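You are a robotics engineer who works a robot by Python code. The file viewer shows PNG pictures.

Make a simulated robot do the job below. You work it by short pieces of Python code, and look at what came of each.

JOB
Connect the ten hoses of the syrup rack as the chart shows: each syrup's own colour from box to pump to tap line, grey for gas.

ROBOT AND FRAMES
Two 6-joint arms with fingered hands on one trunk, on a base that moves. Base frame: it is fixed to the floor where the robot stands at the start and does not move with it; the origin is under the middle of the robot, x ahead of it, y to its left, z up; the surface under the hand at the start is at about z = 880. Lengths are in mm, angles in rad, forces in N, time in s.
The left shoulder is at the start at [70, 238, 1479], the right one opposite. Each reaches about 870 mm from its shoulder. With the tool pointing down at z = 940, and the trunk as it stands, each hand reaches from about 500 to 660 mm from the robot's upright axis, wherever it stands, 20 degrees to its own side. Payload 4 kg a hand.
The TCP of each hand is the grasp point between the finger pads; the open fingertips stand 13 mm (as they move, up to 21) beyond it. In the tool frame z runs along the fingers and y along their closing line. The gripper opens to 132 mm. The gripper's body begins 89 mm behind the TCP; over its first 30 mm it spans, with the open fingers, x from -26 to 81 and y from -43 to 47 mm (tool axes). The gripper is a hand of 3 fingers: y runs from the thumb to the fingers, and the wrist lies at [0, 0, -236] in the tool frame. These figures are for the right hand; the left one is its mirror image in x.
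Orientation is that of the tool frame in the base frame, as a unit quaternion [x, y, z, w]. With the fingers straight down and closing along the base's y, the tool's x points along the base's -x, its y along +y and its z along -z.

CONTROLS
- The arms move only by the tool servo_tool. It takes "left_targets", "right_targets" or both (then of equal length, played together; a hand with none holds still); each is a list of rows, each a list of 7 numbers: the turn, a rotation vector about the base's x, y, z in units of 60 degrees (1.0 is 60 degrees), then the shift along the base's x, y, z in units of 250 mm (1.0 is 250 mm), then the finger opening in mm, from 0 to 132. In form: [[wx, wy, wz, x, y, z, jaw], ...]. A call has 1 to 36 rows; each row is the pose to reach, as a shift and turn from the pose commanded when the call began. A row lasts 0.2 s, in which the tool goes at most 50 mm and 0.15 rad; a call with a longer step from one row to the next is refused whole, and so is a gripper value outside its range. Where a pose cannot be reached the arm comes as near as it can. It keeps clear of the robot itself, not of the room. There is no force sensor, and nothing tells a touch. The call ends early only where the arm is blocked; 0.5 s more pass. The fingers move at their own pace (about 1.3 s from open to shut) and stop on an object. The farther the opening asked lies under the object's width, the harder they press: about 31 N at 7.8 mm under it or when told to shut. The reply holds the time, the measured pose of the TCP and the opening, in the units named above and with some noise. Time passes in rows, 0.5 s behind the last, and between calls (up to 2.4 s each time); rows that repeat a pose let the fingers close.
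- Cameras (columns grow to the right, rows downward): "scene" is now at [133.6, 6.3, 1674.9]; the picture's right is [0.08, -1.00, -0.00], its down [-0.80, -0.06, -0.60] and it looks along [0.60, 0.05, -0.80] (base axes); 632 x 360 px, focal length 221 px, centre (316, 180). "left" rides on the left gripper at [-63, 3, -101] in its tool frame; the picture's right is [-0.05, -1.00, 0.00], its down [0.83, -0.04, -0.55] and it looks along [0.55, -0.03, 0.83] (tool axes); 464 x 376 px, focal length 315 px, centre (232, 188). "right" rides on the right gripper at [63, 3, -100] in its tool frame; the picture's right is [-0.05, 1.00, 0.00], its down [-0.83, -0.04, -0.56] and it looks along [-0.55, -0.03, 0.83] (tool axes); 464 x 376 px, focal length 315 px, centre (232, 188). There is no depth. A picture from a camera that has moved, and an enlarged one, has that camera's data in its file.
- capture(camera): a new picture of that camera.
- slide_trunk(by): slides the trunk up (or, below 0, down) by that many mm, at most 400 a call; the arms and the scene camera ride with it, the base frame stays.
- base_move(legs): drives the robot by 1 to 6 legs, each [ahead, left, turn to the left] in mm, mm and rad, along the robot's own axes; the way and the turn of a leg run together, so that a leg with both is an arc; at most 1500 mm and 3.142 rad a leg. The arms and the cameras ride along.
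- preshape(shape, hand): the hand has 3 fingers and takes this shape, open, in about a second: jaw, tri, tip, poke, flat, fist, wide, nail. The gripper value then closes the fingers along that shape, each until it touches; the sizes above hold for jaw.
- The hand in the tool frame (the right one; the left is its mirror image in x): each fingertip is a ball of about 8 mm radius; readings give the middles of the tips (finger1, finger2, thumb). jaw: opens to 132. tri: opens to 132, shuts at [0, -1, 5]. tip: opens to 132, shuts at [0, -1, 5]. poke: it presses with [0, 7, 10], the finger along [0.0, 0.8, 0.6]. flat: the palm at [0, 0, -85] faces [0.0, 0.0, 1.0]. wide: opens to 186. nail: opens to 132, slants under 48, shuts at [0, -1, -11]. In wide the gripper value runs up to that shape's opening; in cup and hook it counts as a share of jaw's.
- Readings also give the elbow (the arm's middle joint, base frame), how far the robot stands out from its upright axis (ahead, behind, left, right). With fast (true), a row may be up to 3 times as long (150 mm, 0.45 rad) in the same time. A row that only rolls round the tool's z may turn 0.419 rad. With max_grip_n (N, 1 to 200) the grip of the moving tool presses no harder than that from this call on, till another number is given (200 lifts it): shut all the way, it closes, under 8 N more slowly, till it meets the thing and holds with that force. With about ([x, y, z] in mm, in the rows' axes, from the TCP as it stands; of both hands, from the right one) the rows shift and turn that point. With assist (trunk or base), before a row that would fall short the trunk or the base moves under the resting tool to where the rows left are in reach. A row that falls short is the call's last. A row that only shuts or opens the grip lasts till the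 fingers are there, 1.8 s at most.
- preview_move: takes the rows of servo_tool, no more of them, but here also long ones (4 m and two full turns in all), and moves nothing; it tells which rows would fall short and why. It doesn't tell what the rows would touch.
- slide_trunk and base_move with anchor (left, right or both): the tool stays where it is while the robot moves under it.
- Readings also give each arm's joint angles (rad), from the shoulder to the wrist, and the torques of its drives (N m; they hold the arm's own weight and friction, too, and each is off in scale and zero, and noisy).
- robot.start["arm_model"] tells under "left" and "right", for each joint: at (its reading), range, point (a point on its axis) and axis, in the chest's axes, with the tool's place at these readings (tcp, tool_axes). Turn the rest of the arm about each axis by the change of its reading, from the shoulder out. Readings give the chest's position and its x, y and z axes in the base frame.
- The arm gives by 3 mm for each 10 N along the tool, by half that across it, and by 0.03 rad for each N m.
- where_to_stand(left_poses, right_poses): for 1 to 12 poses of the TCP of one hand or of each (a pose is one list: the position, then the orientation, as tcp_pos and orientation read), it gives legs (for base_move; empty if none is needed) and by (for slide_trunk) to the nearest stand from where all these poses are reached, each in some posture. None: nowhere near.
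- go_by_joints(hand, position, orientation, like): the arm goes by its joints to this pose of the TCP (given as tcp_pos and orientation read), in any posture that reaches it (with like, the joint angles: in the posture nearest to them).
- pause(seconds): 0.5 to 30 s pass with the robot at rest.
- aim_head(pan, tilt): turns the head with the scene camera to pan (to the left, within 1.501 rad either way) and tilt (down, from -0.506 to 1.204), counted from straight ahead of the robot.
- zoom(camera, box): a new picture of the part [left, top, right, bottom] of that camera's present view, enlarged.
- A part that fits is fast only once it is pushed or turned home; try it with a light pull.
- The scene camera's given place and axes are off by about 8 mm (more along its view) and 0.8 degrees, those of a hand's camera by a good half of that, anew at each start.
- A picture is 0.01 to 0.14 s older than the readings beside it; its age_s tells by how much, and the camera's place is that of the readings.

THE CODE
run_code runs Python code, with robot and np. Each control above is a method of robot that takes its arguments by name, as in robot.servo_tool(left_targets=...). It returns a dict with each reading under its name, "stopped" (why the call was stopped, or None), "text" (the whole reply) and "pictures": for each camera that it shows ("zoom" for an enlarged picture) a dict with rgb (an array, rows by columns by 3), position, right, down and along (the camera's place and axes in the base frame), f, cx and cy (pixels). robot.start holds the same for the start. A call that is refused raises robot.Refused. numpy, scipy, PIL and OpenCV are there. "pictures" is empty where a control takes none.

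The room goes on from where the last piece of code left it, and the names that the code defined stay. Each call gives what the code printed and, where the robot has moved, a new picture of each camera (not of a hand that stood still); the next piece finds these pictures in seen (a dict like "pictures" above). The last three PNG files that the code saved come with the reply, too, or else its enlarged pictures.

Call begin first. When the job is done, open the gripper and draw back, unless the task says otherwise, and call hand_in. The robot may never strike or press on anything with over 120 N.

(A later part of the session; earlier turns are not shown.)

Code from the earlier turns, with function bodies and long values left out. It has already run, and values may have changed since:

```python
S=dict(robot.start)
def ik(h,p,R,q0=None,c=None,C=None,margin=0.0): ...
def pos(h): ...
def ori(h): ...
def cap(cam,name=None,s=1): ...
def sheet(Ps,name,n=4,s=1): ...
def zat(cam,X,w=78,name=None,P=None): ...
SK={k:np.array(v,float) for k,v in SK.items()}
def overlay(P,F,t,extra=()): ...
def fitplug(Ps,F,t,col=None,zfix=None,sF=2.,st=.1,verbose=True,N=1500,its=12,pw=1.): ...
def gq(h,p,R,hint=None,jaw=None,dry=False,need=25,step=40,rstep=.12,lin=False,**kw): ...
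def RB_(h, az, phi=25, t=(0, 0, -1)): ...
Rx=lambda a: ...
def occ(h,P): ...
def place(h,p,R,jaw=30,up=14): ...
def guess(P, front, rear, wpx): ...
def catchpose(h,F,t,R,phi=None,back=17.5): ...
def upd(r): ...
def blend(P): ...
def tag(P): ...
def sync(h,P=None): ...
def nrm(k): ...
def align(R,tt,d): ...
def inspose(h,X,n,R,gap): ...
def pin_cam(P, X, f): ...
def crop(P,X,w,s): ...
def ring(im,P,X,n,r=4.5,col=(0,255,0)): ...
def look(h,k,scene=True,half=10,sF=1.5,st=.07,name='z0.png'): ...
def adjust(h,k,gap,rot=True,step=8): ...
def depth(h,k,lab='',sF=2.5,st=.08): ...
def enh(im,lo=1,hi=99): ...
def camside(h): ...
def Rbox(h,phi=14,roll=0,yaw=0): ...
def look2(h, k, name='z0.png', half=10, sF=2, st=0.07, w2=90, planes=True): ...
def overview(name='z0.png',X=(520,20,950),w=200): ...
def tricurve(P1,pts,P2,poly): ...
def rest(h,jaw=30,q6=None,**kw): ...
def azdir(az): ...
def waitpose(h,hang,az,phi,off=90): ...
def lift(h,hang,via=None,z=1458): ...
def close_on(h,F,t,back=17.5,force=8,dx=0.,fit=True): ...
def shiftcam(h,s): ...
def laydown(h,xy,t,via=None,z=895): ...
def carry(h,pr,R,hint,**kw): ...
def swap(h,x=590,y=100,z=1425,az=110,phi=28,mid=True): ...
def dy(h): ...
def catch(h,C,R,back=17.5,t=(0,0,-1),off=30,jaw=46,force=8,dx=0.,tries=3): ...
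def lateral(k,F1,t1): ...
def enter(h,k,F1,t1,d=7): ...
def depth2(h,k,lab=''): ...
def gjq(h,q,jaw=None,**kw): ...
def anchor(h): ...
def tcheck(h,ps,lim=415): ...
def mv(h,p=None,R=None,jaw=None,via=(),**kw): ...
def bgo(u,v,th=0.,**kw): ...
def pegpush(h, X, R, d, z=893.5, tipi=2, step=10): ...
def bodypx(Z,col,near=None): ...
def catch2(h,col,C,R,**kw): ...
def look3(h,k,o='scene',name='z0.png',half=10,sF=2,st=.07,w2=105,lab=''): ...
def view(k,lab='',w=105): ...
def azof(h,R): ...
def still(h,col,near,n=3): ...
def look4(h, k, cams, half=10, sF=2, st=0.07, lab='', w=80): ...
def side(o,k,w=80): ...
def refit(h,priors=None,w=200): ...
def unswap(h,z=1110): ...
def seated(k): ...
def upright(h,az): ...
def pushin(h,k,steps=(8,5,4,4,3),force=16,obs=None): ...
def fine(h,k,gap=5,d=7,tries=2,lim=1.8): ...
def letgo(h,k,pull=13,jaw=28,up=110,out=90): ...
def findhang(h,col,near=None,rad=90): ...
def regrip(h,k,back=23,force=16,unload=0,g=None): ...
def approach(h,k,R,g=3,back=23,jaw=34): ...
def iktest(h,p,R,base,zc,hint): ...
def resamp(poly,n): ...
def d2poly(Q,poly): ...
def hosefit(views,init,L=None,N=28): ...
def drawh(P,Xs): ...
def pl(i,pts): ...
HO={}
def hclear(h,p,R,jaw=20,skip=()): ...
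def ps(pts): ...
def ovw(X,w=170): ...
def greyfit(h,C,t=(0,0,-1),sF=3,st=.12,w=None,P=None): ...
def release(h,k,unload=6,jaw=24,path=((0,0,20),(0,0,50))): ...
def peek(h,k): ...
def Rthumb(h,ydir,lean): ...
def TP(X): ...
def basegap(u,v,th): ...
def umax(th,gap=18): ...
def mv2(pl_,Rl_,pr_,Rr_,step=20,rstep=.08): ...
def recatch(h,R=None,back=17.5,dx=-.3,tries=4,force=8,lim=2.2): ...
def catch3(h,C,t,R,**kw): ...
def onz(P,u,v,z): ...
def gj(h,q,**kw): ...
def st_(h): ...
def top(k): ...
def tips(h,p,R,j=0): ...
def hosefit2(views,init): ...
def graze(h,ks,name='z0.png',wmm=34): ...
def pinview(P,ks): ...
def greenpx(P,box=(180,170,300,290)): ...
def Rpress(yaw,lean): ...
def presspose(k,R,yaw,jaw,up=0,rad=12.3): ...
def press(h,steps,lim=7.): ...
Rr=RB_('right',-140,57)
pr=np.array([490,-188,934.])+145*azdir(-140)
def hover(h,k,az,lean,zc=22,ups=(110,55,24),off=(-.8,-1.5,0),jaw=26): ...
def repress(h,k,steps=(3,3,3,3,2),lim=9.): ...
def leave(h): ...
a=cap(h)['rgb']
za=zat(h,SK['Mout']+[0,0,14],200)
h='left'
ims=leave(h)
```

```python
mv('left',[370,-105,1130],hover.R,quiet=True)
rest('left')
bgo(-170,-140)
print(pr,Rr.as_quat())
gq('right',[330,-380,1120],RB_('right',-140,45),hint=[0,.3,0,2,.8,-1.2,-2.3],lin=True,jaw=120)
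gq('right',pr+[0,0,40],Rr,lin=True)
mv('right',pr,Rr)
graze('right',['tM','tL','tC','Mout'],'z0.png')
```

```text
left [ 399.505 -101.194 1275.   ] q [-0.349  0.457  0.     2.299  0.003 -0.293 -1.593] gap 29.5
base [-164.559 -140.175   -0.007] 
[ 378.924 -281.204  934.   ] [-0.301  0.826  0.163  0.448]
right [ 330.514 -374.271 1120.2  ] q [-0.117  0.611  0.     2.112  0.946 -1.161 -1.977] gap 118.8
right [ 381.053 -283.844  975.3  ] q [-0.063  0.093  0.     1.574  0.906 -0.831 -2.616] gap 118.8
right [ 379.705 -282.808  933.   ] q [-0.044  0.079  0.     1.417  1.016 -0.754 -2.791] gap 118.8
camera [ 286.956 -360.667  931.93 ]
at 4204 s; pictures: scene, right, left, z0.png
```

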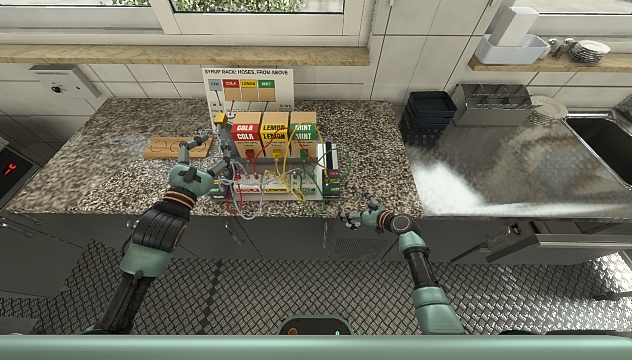

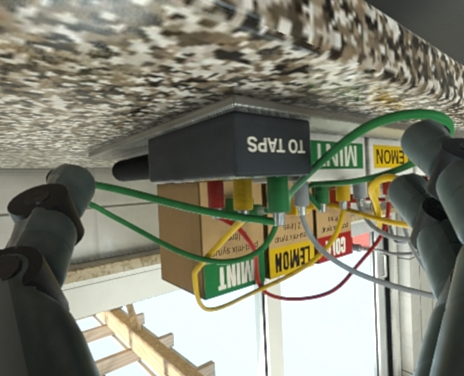

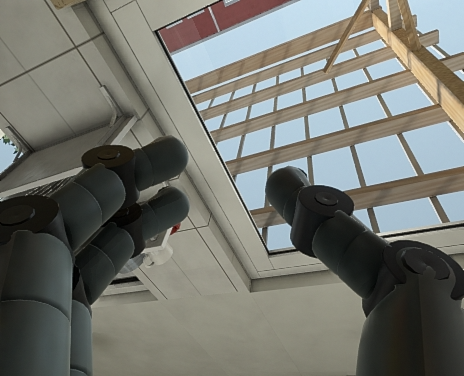

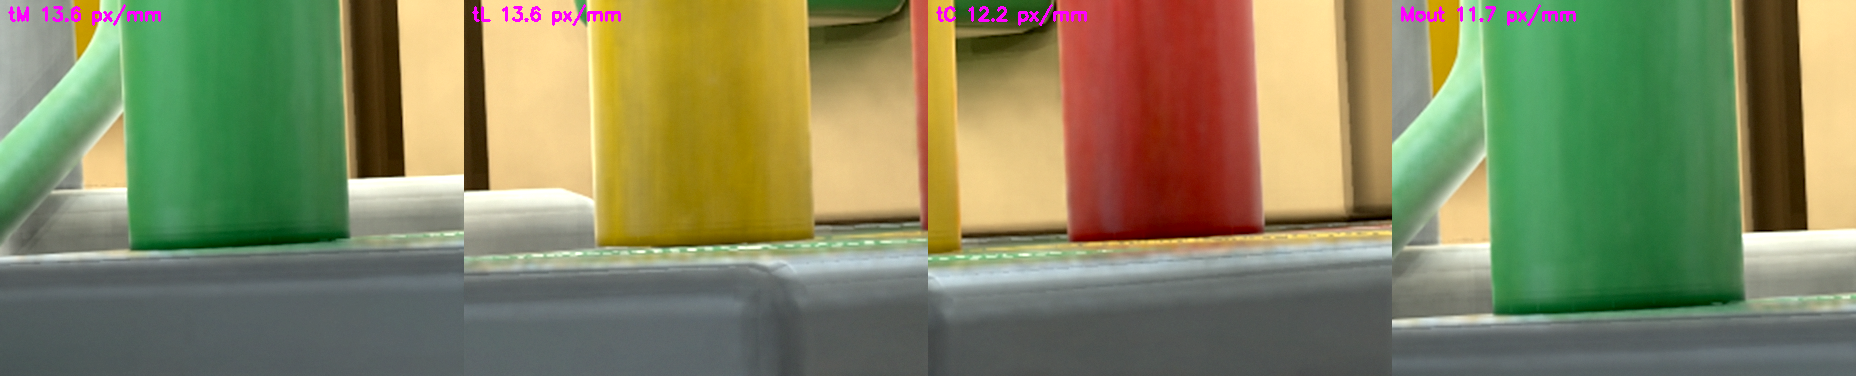

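```python
mv('right',pr-[0,0,3],Rr)
graze('right',['tM','tL','tC'],'z0.png')
mv('right',[290,-260,939],RB_('right',-155,57))
graze('right',['Mout','Mgas','Min','Lout'],'z1.png')
```

```text
right [ 377.6   -280.228  931.   ] q [-0.045  0.073  0.     1.415  1.011 -0.75  -2.794] gap 118.8
camera [ 285.09  -357.173  930.212]
right [ 289.841 -259.937  938.1  ] q [-0.396 -0.119  0.     1.745  0.674 -0.557 -2.541] gap 118.8
camera [ 180.522 -311.675  939.214]
at 4206 s; pictures: scene, right, z0.png, z1.png
```

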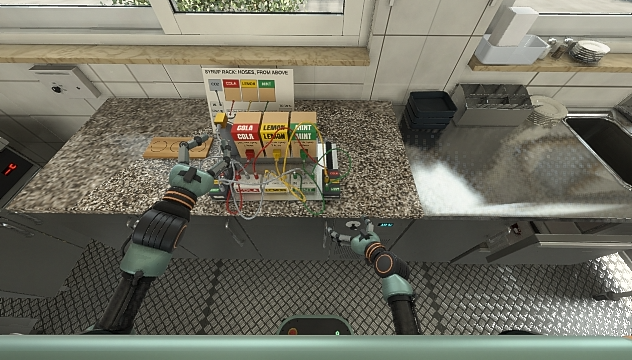

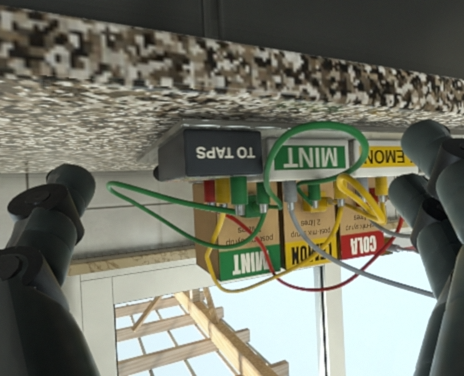

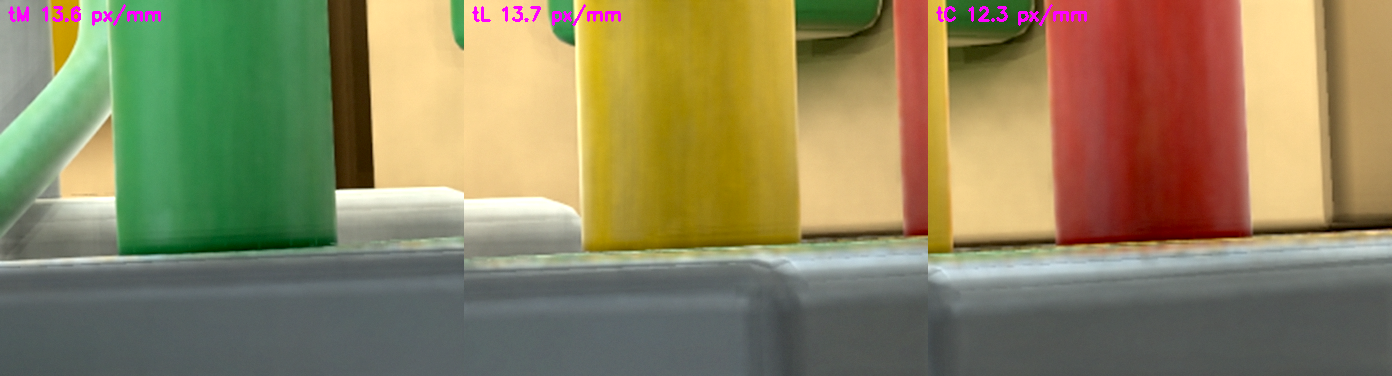

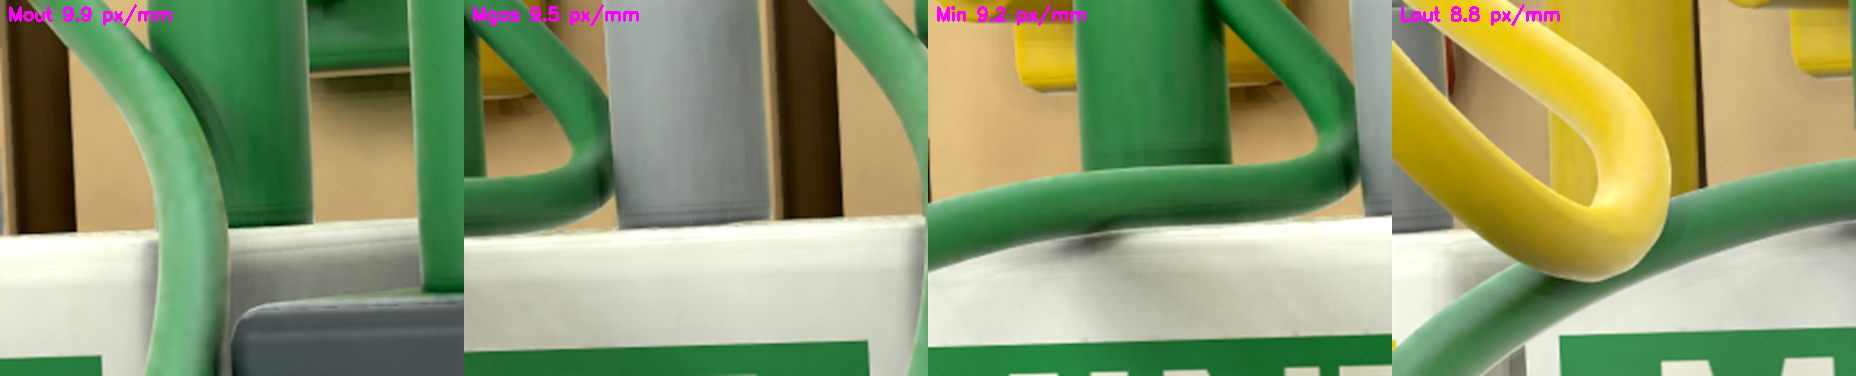

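```python
mv('right',[285,-300,1060],RB_('right',-150,50)); rest('right',jaw=100)
bgo(-137,-215)
print(SK['Lout'])
for az in (100,110,120,135):
    R=RB_('left',az,14); p=SK['Lout']+[0,0,25]
    print(az,ik('left',p,R,q0=np.array([.5,.1,0,1.3,.3,-1.5,-2.3])))
ov=cap('scene')
Z=zat('scene',SK['Lout']+[0,0,60],120)
sheet([enh(Z['rgb'])],'z0.png',1)
```

```text
right [ 281.973 -300.496 1063.4  ] q [-0.393  0.075  0.     2.213  0.489 -1.042 -2.114] gap 118.8
right [ 364.514 -392.3   1275.4  ] q [-0.349  0.436  0.     2.304  0.024 -0.298 -1.634] gap 99.7
base [-136.863 -215.547   -0.002] 
[503.8 -16.1 933.7]
100 (array([ 0.81 ,  0.028,  0.   ,  0.584,  0.251, -1.35 , -3.002]), np.float64(8.19805049207111))
110 (array([ 0.78 ,  0.035,  0.   ,  0.63 ,  0.266, -1.338, -2.866]), np.float64(4.290005933928256e-13))
120 (array([ 0.722,  0.028,  0.   ,  0.734,  0.244, -1.341, -2.675]), np.float64(3.7096765595737294e-13))
135 (array([ 0.657,  0.013,  0.   ,  0.846,  0.191, -1.333, -2.39 ]), np.float64(2.0859374575548186e-13))
at 4211 s; pictures: scene, right, left, z0.png
```

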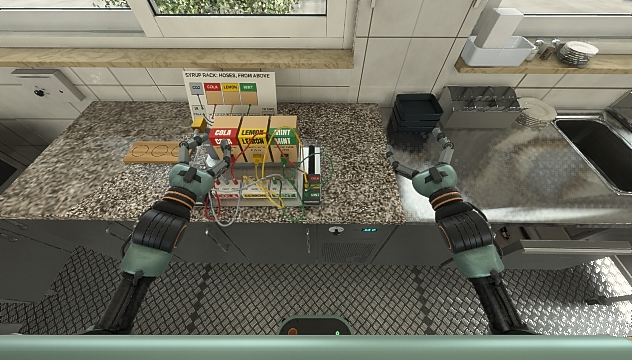

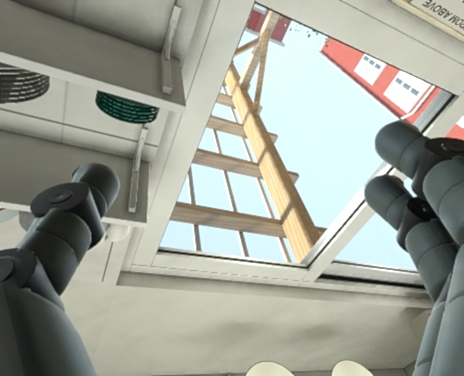

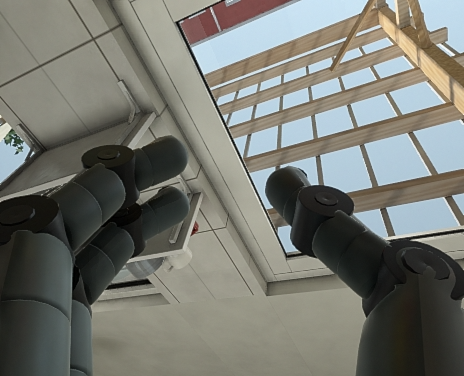

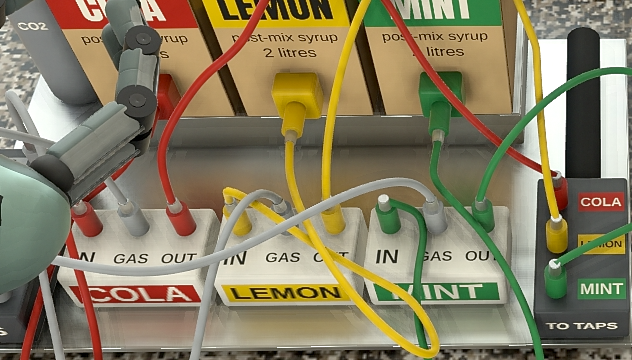

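```python
h='left'
R=RB_(h,112,14); Xp=SK['Lout']+[-.8,-1.5,0]; p=Xp+[0,0,24]-R.apply([0,2.5,4.5]); zt=R.apply([0,0,1])
print(zt, R.apply([0,1,0]),R.apply([1,0,0]))
q_=p+[0,0,24]-(190-24)*zt
print(q_)
gq(h,q_+[-90,0,20],R,hint=[.5,.1,0,1.3,.3,-1.5,-2.6],jaw=26,lin=True)
a=cap(h)['rgb']
Z=zat('scene',SK['Lout']+[0,0,100],170)
sheet([a,enh(Z['rgb'])],'z0.png',2)
```

```text
[ 0.091 -0.224 -0.97 ] [-0.927 -0.375  0.   ] [ 0.363 -0.9    0.242]
[ 489.866   21.581 1147.135]
Traceback (most recent call last):
  File "code540", line 6, in <module>
    gq(h,q_+[-90,0,20],R,hint=[.5,.1,0,1.3,.3,-1.5,-2.6],jaw=26,lin=True)
    ~~^^^^^^^^^^^^^^^^^^^^^^^^^^^^^^^^^^^^^^^^^^^^^^^^^^^^^^^^^^^^^^^^^^^
  File "code31", line 35, in gq
    if e>1: raise Short('no ik %s %.1f'%(q1,e))
            ^^^^^^^^^^^^^^^^^^^^^^^^^^^^^^^^^^^
Short: no ik [ 0.457  0.27   0.     1.779  0.612 -2.007 -2.518] 23.4
at 4211 s; pictures: none, as the robot has not moved
```

```python
for az in (112,120,130):
  for d in ([-90,0,20],[-60,0,0],[0,0,0]):
    for ln in (14,25,35):
        q1,e=ik(h,q_+d,RB_(h,az,ln),q0=np.array([.5,.1,0,1.3,.3,-1.5,-2.6]))
        print(az,d,ln,q1,round(e,1))
```

```text
112 [-90, 0, 20] 14 [ 0.457  0.27   0.     1.779  0.612 -2.007 -2.518] 23.4
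112 [-90, 0, 20] 25 [ 0.457  0.341  0.     1.759  0.806 -1.963 -2.465] 0.0
112 [-90, 0, 20] 35 [ 0.38   0.463  0.     1.757  1.053 -1.767 -2.453] 0.0
112 [-60, 0, 0] 14 [ 0.557  0.183  0.     1.591  0.456 -2.007 -2.616] 8.5
112 [-60, 0, 0] 25 [ 0.512  0.291  0.     1.606  0.725 -1.907 -2.557] 0.0
112 [-60, 0, 0] 35 [ 0.445  0.393  0.     1.604  0.969 -1.747 -2.551] 0.0
112 [0, 0, 0] 14 [ 0.761  0.13   0.     1.26   0.354 -1.929 -2.701] 0.0
112 [0, 0, 0] 25 [ 0.698  0.227  0.     1.303  0.623 -1.835 -2.67 ] 0.0
112 [0, 0, 0] 35 [ 0.64   0.307  0.     1.309  0.856 -1.724 -2.676] 0.0
120 [-90, 0, 20] 14 [ 0.448  0.256  0.     1.805  0.572 -2.007 -2.388] 20.6
120 [-90, 0, 20] 25 [ 0.423  0.341  0.     1.816  0.77  -1.93  -2.327] 0.0
120 [-90, 0, 20] 35 [ 0.329  0.474  0.     1.835  1.01  -1.705 -2.306] 0.0
120 [-60, 0, 0] 14 [ 0.545  0.172  0.     1.622  0.423 -2.007 -2.482] 5.3
120 [-60, 0, 0] 25 [ 0.475  0.289  0.     1.668  0.694 -1.874 -2.415] 0.0
120 [-60, 0, 0] 35 [ 0.392  0.4    0.     1.688  0.93  -1.687 -2.403] 0.0
120 [0, 0, 0] 14 [ 0.737  0.126  0.     1.305  0.337 -1.918 -2.56 ] 0.0
120 [0, 0, 0] 25 [ 0.656  0.224  0.     1.378  0.598 -1.807 -2.523] 0.0
120 [0, 0, 0] 35 [ 0.58   0.31   0.     1.41   0.826 -1.672 -2.522] 0.0
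130 [-90, 0, 20] 14 [ 0.435  0.235  0.     1.837  0.514 -2.007 -2.231] 18.0
130 [-90, 0, 20] 25 [ 0.386  0.327  0.     1.882  0.703 -1.902 -2.161] 0.0
130 [-90, 0, 20] 35 [ 0.274  0.47   0.     1.925  0.923 -1.65  -2.124] 0.0
130 [-60, 0, 0] 14 [ 0.53   0.154  0.     1.657  0.373 -2.007 -2.318] 2.2
130 [-60, 0, 0] 25 [ 0.435  0.276  0.     1.739  0.631 -1.842 -2.245] 0.0
130 [-60, 0, 0] 35 [ 0.334  0.393  0.     1.783  0.849 -1.63  -2.221] 0.0
130 [0, 0, 0] 14 [ 0.71   0.117  0.     1.354  0.305 -1.905 -2.386] 0.0
130 [0, 0, 0] 25 [ 0.61   0.213  0.     1.461  0.546 -1.777 -2.344] 0.0
130 [0, 0, 0] 35 [ 0.516  0.301  0.     1.522  0.757 -1.617 -2.334] 0.0
at 4211 s; pictures: none, as the robot has not moved
```

```python
gq(h,q_+[-90,0,20],RB_(h,120,35),hint=[.33,.47,0,1.83,1.0,-1.7,-2.3],jaw=26,lin=True)
a=cap(h)['rgb']
gq(h,q_+[-25,0,-10],RB_(h,120,18),lin=True)
b=cap(h)['rgb']
Z=zat('scene',SK['Lout']+[0,0,100],170)
sheet([a,b,enh(Z['rgb'])],'z0.png',3)
```

```text
left [ 398.417   26.823 1166.7  ] q [ 0.316  0.494  0.     1.85   1.03  -1.695 -2.295] gap 25.5
left [ 463.47    21.161 1135.8  ] q [ 0.607  0.168  0.     1.485  0.447 -1.923 -2.51 ] gap 25.5
Traceback (most recent call last):
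  File "code542", line 6, in <module>
    sheet([a,b,enh(Z['rgb'])],'z0.png',3)
    ~~~~~^^^^^^^^^^^^^^^^^^^^^^^^^^^^^^^^
  File "code13", line 11, in sheet
    im=np.vstack([np.hstack(ims[i:i+n]) for i in range(0,len(ims),n)])
                  ~~~~~~~~~^^^^^^^^^^^^
ValueError: all the input array dimensions except for the concatenation axis must match exactly, but along dimension 0, the array at index 0 has size 376 and the array at index 2 has size 360
at 4216 s; pictures: scene, right, left, 6682_zoom.png
```

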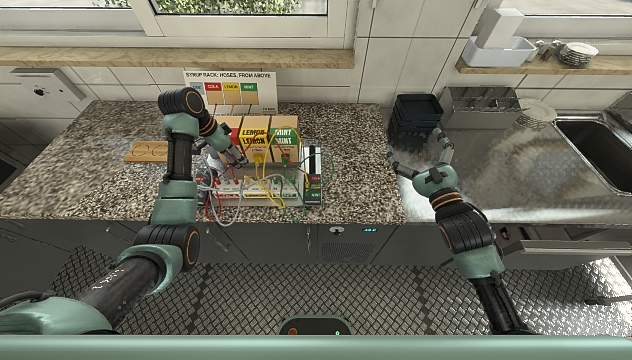

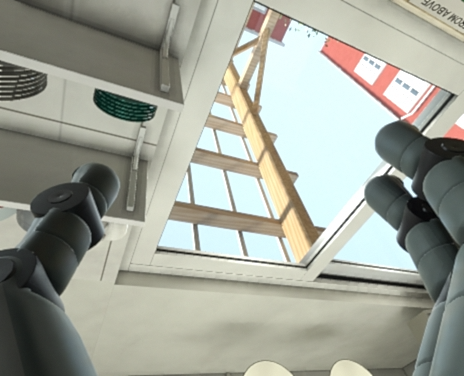

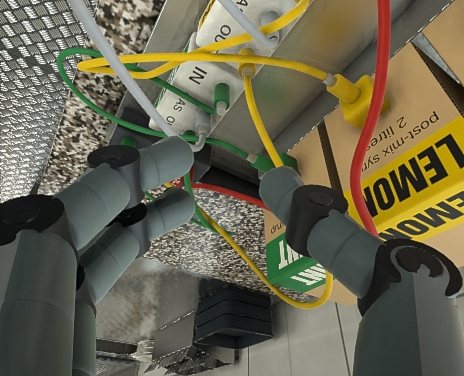

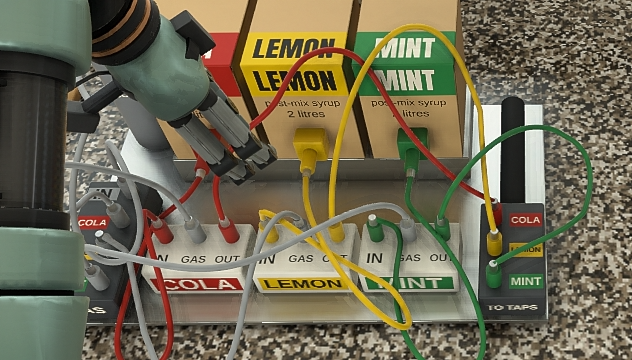

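```python
ims=[]
for u_ in (130,90):
    qq=p+[0,0,24]-(u_-24)*zt
    gq(h,qq,R,lin=True) if u_==130 else mv(h,qq,R,step=12)
    ims.append(cap(h)['rgb'])
sheet(ims,'z0.png',2)
Z=zat('scene',SK['Lout']+[0,0,80],140)
sheet([enh(Z['rgb'])],'z1.png',1)
```

```text
left [ 494.824    6.107 1089.7  ] q [ 0.705  0.086  0.     1.182  0.304 -1.791 -2.728] gap 25.5
left [ 499.477    1.176 1049.5  ] q [ 0.696  0.07   0.     1.073  0.284 -1.676 -2.752] gap 25.5
at 4218 s; pictures: scene, left, z0.png, z1.png
```

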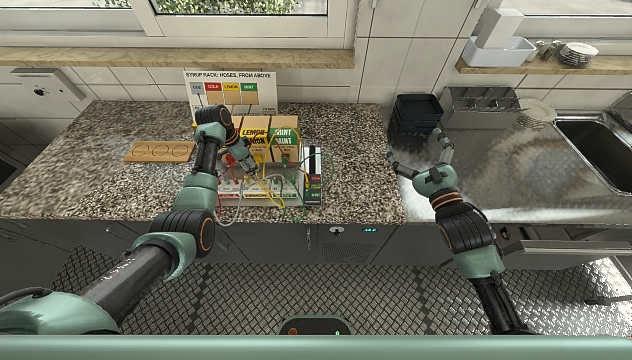

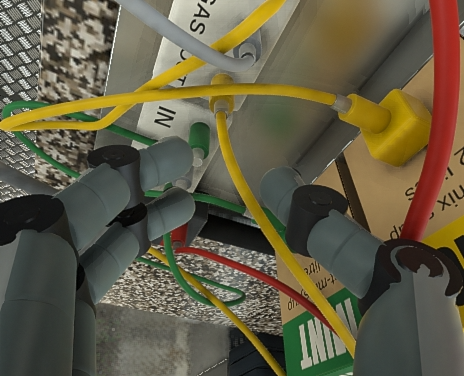

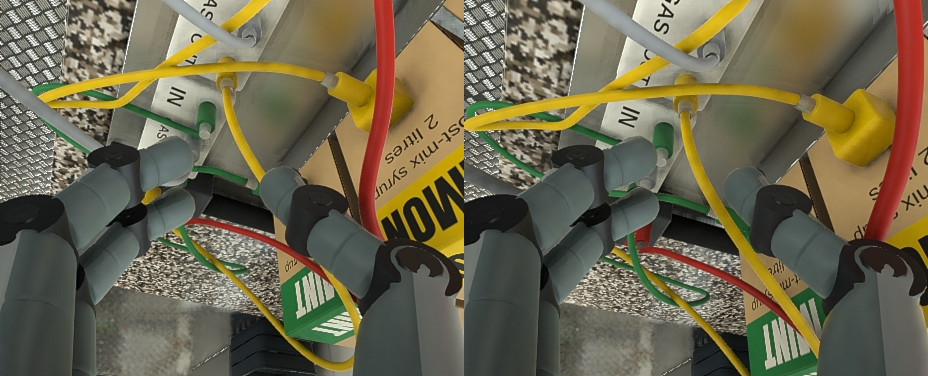

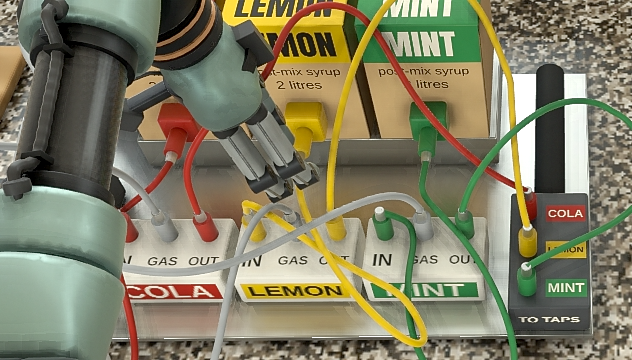

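```python
mv(h,p+[0,0,24]-(55-24)*zt,R,step=12)
PL=sync(h); PS=cap('scene')
ZL=zat(h,SK['Lout']+[0,0,30],220,P=PL); ZS=zat('scene',SK['Lout']+[0,0,30],60)
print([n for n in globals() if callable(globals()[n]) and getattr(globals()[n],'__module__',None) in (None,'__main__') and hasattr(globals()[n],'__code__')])
sheet([ZL['rgb']],'z0.png',1); sheet([ZS['rgb']],'z1.png',1)
print(SK['Lgas'],SK['Lin'],SK['Min'],SK['bL'])
```

```text
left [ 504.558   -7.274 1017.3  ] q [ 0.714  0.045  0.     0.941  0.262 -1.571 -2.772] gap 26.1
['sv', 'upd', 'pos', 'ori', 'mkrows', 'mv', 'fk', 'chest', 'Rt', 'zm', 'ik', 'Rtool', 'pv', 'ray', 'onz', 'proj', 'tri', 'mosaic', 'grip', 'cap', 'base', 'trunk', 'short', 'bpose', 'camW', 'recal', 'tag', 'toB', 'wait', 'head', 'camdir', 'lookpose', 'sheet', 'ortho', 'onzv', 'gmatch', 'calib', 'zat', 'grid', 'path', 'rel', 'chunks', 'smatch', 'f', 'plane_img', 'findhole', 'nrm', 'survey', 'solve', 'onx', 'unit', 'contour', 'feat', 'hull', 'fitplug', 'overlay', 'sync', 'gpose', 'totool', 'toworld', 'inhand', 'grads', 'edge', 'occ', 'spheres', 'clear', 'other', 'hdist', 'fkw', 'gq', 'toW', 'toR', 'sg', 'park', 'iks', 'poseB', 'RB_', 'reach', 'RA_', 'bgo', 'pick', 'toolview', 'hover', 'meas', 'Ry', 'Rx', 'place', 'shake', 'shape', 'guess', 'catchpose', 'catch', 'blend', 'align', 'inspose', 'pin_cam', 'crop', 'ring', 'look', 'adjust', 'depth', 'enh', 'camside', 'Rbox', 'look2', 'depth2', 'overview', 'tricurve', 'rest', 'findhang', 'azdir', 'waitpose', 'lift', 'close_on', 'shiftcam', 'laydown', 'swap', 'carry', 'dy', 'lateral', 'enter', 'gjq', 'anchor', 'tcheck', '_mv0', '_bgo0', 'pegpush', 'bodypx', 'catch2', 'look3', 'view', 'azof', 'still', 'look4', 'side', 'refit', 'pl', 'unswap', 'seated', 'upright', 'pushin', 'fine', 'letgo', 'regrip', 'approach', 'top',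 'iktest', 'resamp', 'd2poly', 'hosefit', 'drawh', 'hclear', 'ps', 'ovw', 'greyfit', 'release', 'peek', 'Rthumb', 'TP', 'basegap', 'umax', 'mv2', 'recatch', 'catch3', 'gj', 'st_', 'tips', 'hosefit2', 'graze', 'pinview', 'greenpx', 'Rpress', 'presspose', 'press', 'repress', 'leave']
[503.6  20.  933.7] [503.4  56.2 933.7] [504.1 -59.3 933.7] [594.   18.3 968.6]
at 4219 s; pictures: scene, left, z0.png, z1.png
```

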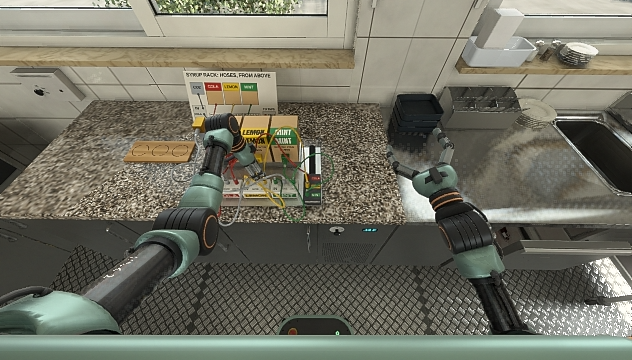

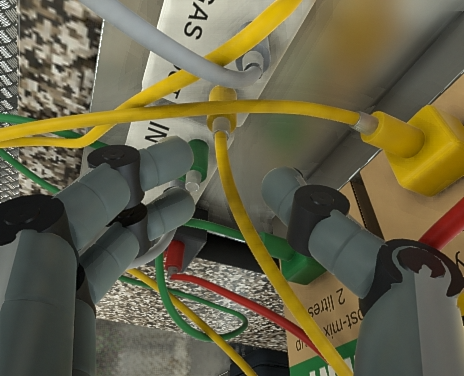

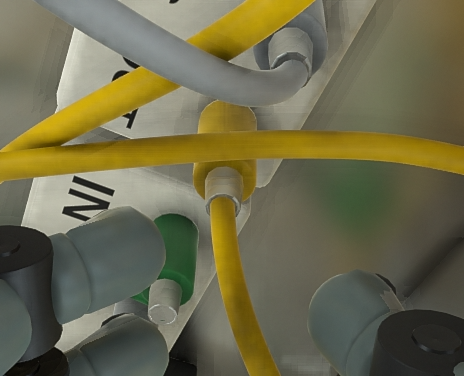

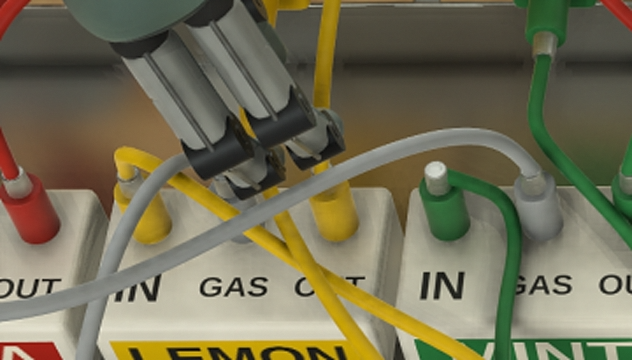

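```python
mv(h,p+[0,0,24],R,step=10)
P=sync(h); Z=occ(h,zat(h,SK['Lout']+[0,0,18],150,P=P))
F,t=fitplug([Z],Xp+[0,0,.6],np.array([0,0,-1.]),sF=2,st=.01,verbose=False); print(F-SK['Lout'],round(fitplug.score,1))
sheet([P['rgb'],overlay(Z,F,t)],'z0.png',2)
ZS=zat('scene',SK['Lout']+[0,0,30],80); sheet([ZS['rgb']],'z1.png',1)
```

```text
left [505.595 -16.874 986.   ] q [ 0.723  0.03   0.     0.827  0.25  -1.459 -2.789] gap 25.6
[-1.111 -1.295  1.873] 20.3
at 4221 s; pictures: scene, left, z0.png, z1.png
```

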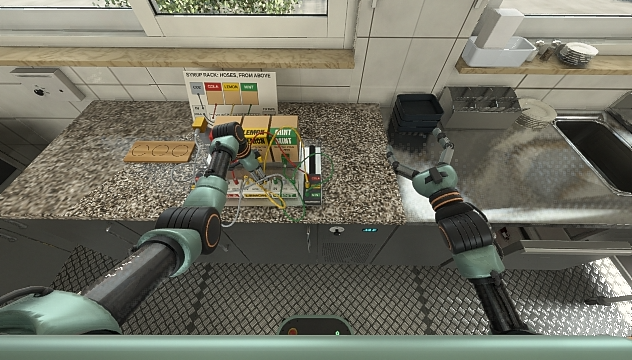

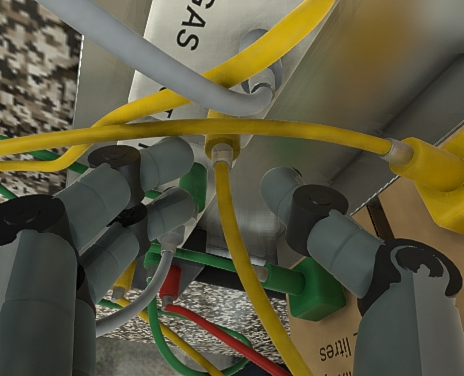

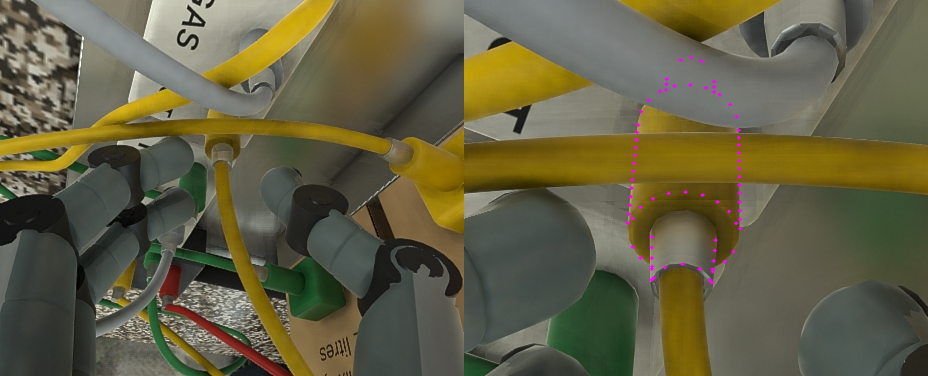

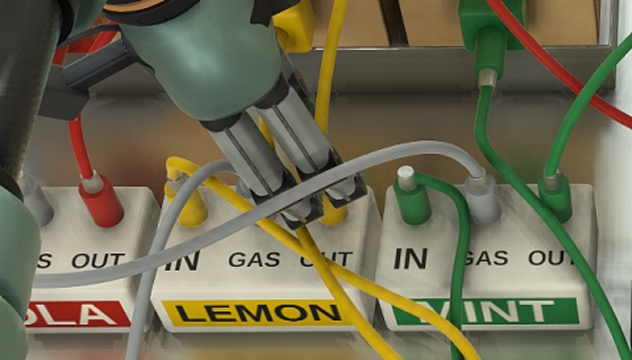

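```python
hover.R=R; hover.Xp=np.array([F[0],F[1],SK['Lout'][2]]); hover.p=hover.Xp+[0,0,24]-R.apply([0,2.5,4.5]); hover.ups=(130,90,55,24)
mv(h,hover.p,hover.R,step=6,quiet=True); a=cap(h)['rgb']
print('tips rel plug',(pos(h)+ori(h).apply(S[h+'_fingertips'])-hover.Xp).round(1).tolist())
za=zat(h,SK['Lout']+[0,0,14],200)
sheet([a,enh(za['rgb'])],'z0.png',2)
ZS=zat('scene',SK['Lout']+[0,0,30],80); sheet([ZS['rgb']],'z1.png',1)
```

```text
tips rel plug [[-22.5, 4.2, 18.9], [-13.6, -19.2, 25.5], [22.2, 8.7, 22.9]]
at 4222 s; pictures: scene, left, z0.png, z1.png
```

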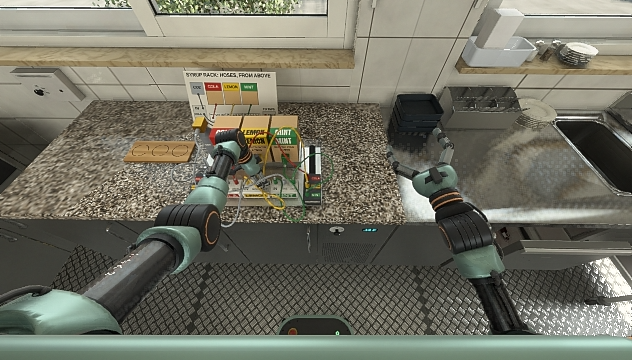

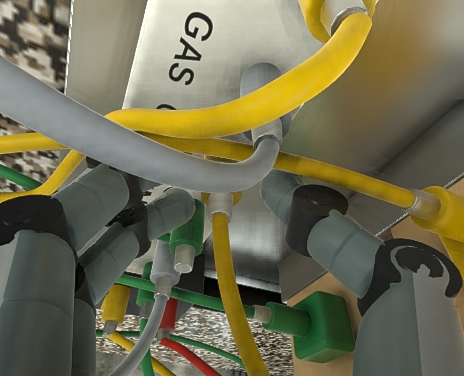

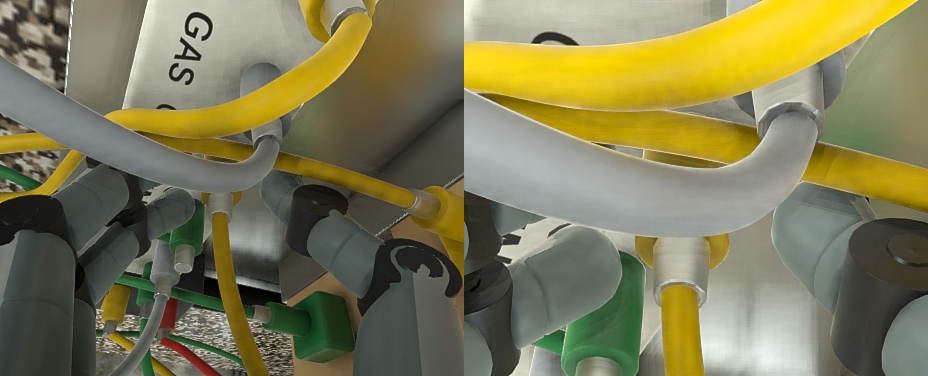

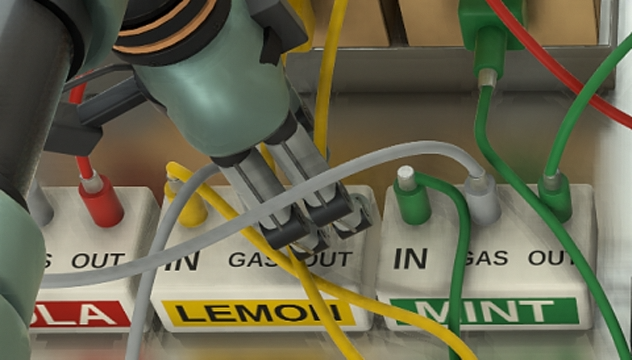

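```python
repress('left','Lout')
```

```text
tips rel plug [[-22.7, 4.9, 18.9], [-12.8, -17.7, 26.2], [23.3, 9.8, 23.3]]
4.4 [[-12.2, 11.1, 4.8], [12.0, 12.0, 5.3], [0.0, -11.2, 3.6]]
cmd 3 moved [ 0.6 -1.  -0.3] dtau [-0.6  0.8 -0.8] [-0.4, -9.8, 3.7]
cmd 6 moved [-0.2  0.  -0.1] dtau [-3.8 -0.6 -2.3] [-0.4, -9.8, 3.7]
cmd 9 moved [-0.1 -1.1 -0.8] dtau [-5.6 -0.5 -3. ] [0.0, -8.0, 3.9]
cmd 12 moved [ 2.4  0.  -1.7] dtau [-7.2  0.4 -3.8] [-0.3, -9.8, 3.3]
cmd 14 moved [ 2.9 -1.1 -3.7] dtau [-8.8  0.4 -4.7] [-0.3, -9.8, 3.3]
at 4232 s; pictures: scene, left, z0.png
```

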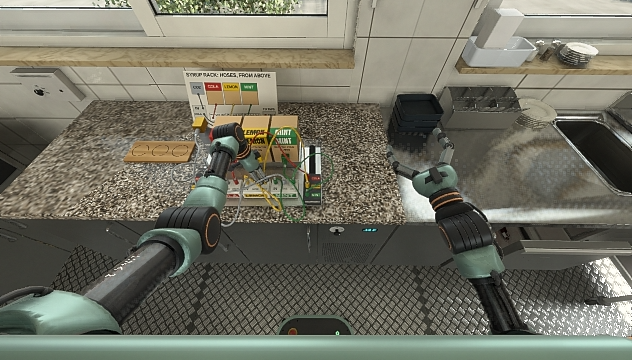

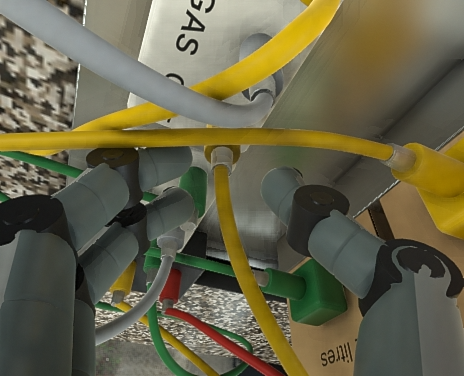

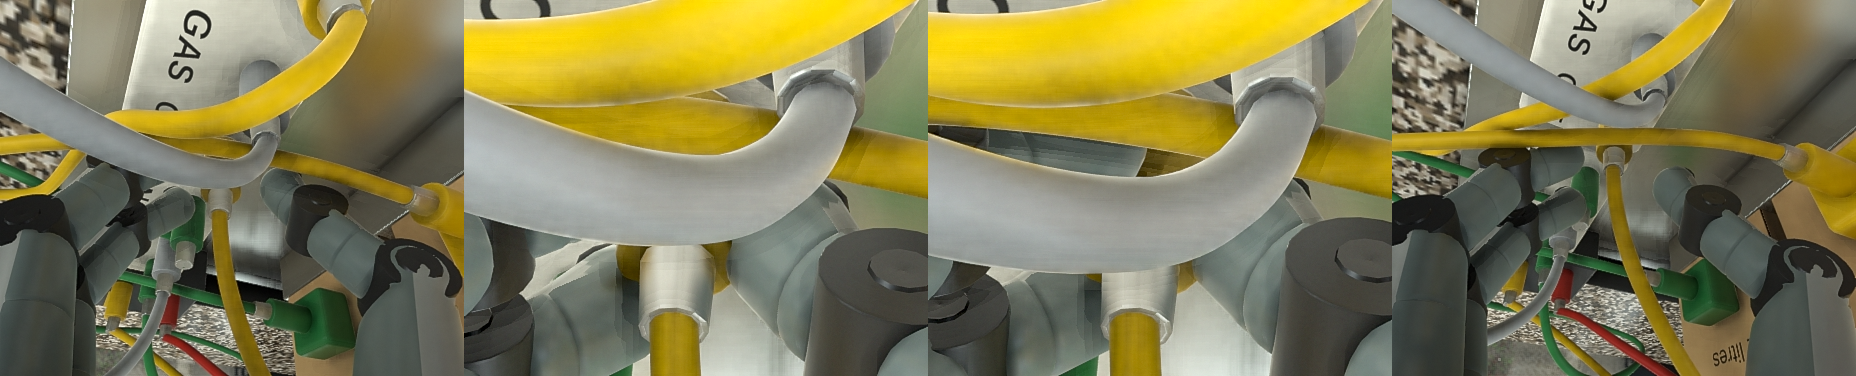

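```python
ims=[]
p0=pos(h).copy()
for d in ([0,-2,12],[0,-2,26]):
    mv(h,p0+d,R,step=6,quiet=True); ims.append(cap(h)['rgb'])
sheet(ims,'z0.png',2)
ZS=zat('scene',SK['Lout']+[0,0,30],80); sheet([ZS['rgb']],'z1.png',1)
```

```text
at 4234 s; pictures: scene, left, z0.png, z1.png
```

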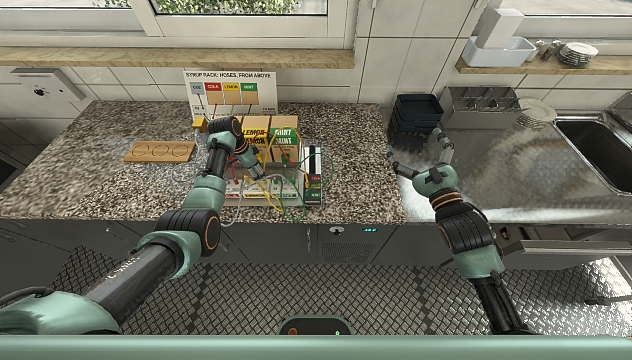

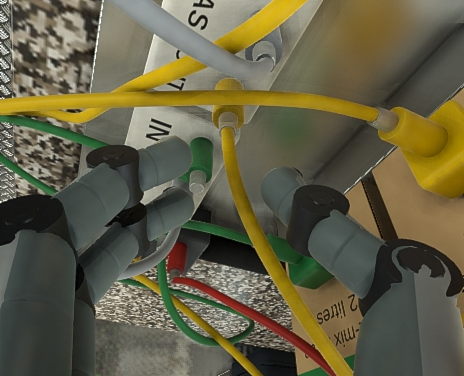

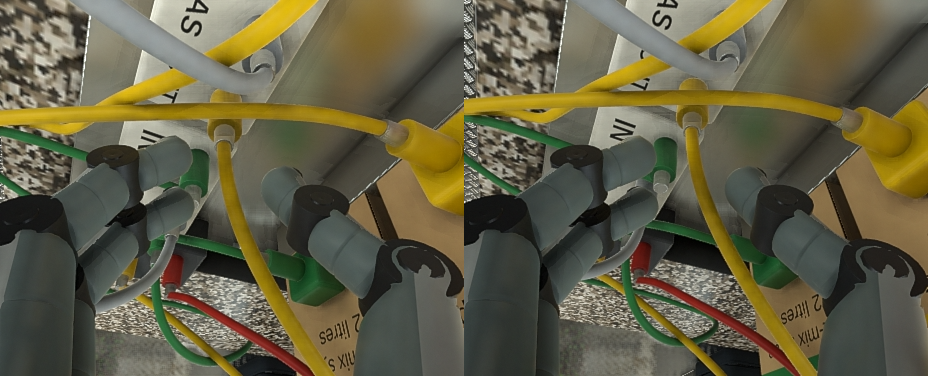

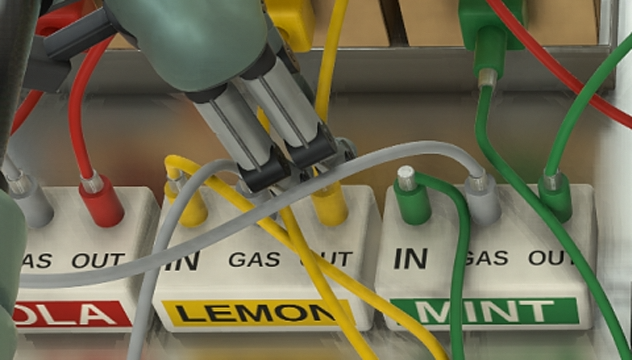

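```python
ims=[]
for u_ in (65,95,130):
    mv(h,p+[0,0,24]-(u_-24)*zt,R,step=12,quiet=True); ims.append(cap(h)['rgb'])
gq(h,q_+[-25,0,-10],RB_(h,120,18),lin=True); ims.append(cap(h)['rgb'])
sheet(ims,'z0.png',4)
ZS=zat('scene',SK['Lout']+[0,0,100],170); sheet([ZS['rgb']],'z1.png',1)
```

```text
left [ 464.178   19.928 1136.8  ] q [ 0.609  0.171  0.     1.48   0.452 -1.92  -2.513] gap 26.3
at 4238 s; pictures: scene, left, z0.png, z1.png
```

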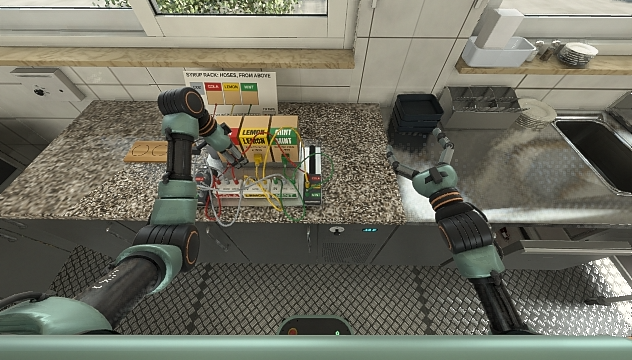

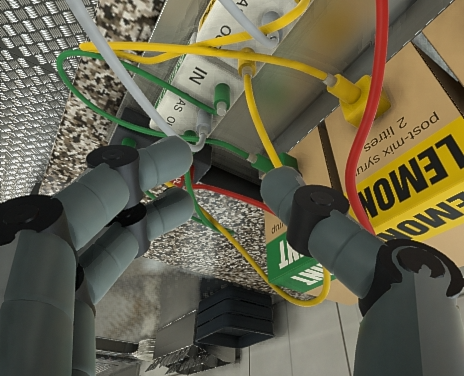

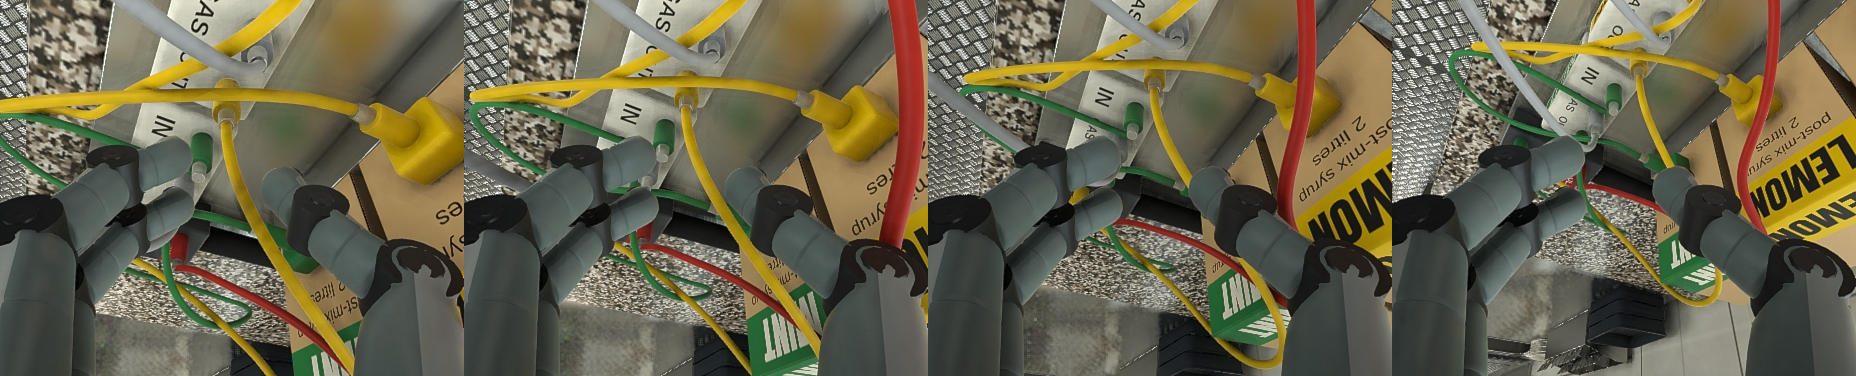

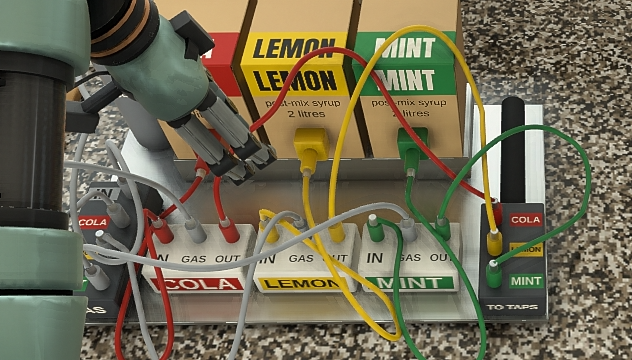

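```python
gq(h,q_+[-90,0,20],RB_(h,120,35),lin=True)
rest('left')
bgo(-137,170)
print({k:SK[k] for k in ('gIN','gC','gL','gM','bG','Cin')}, nrm('bG'))
ZS=zat('scene',SK['gIN']+[20,0,70],150); sheet([enh(ZS['rgb'])],'z1.png',1)
print(list(HO.keys()))
```

```text
left [ 398.894   22.993 1168.1  ] q [ 0.328  0.475  0.     1.847  1.011 -1.714 -2.302] gap 26.3
left [ 392.169   35.568 1273.8  ] q [-0.349  0.442  0.     2.299  0.    -0.3   -1.606] gap 29.8
base [-142.903  162.175    0.009] 
{'gIN': array([567.1, 226.1, 928.8]), 'gC': array([526.6, 225.7, 928.8]), 'gL': array([486.1, 225.3, 928.8]), 'gM': array([445.8, 225. , 928.8]), 'bG': array([ 657.5,  239.5, 1078.8]), 'Cin': array([501.8, 168.9, 933.7])} [-1.    -0.009  0.   ]
['co2', 'rT', 'gC', 'yL', 'yT', 'gL', 'gM', 'nB', 'n2']
at 4245 s; pictures: scene, right, left, z1.png
```

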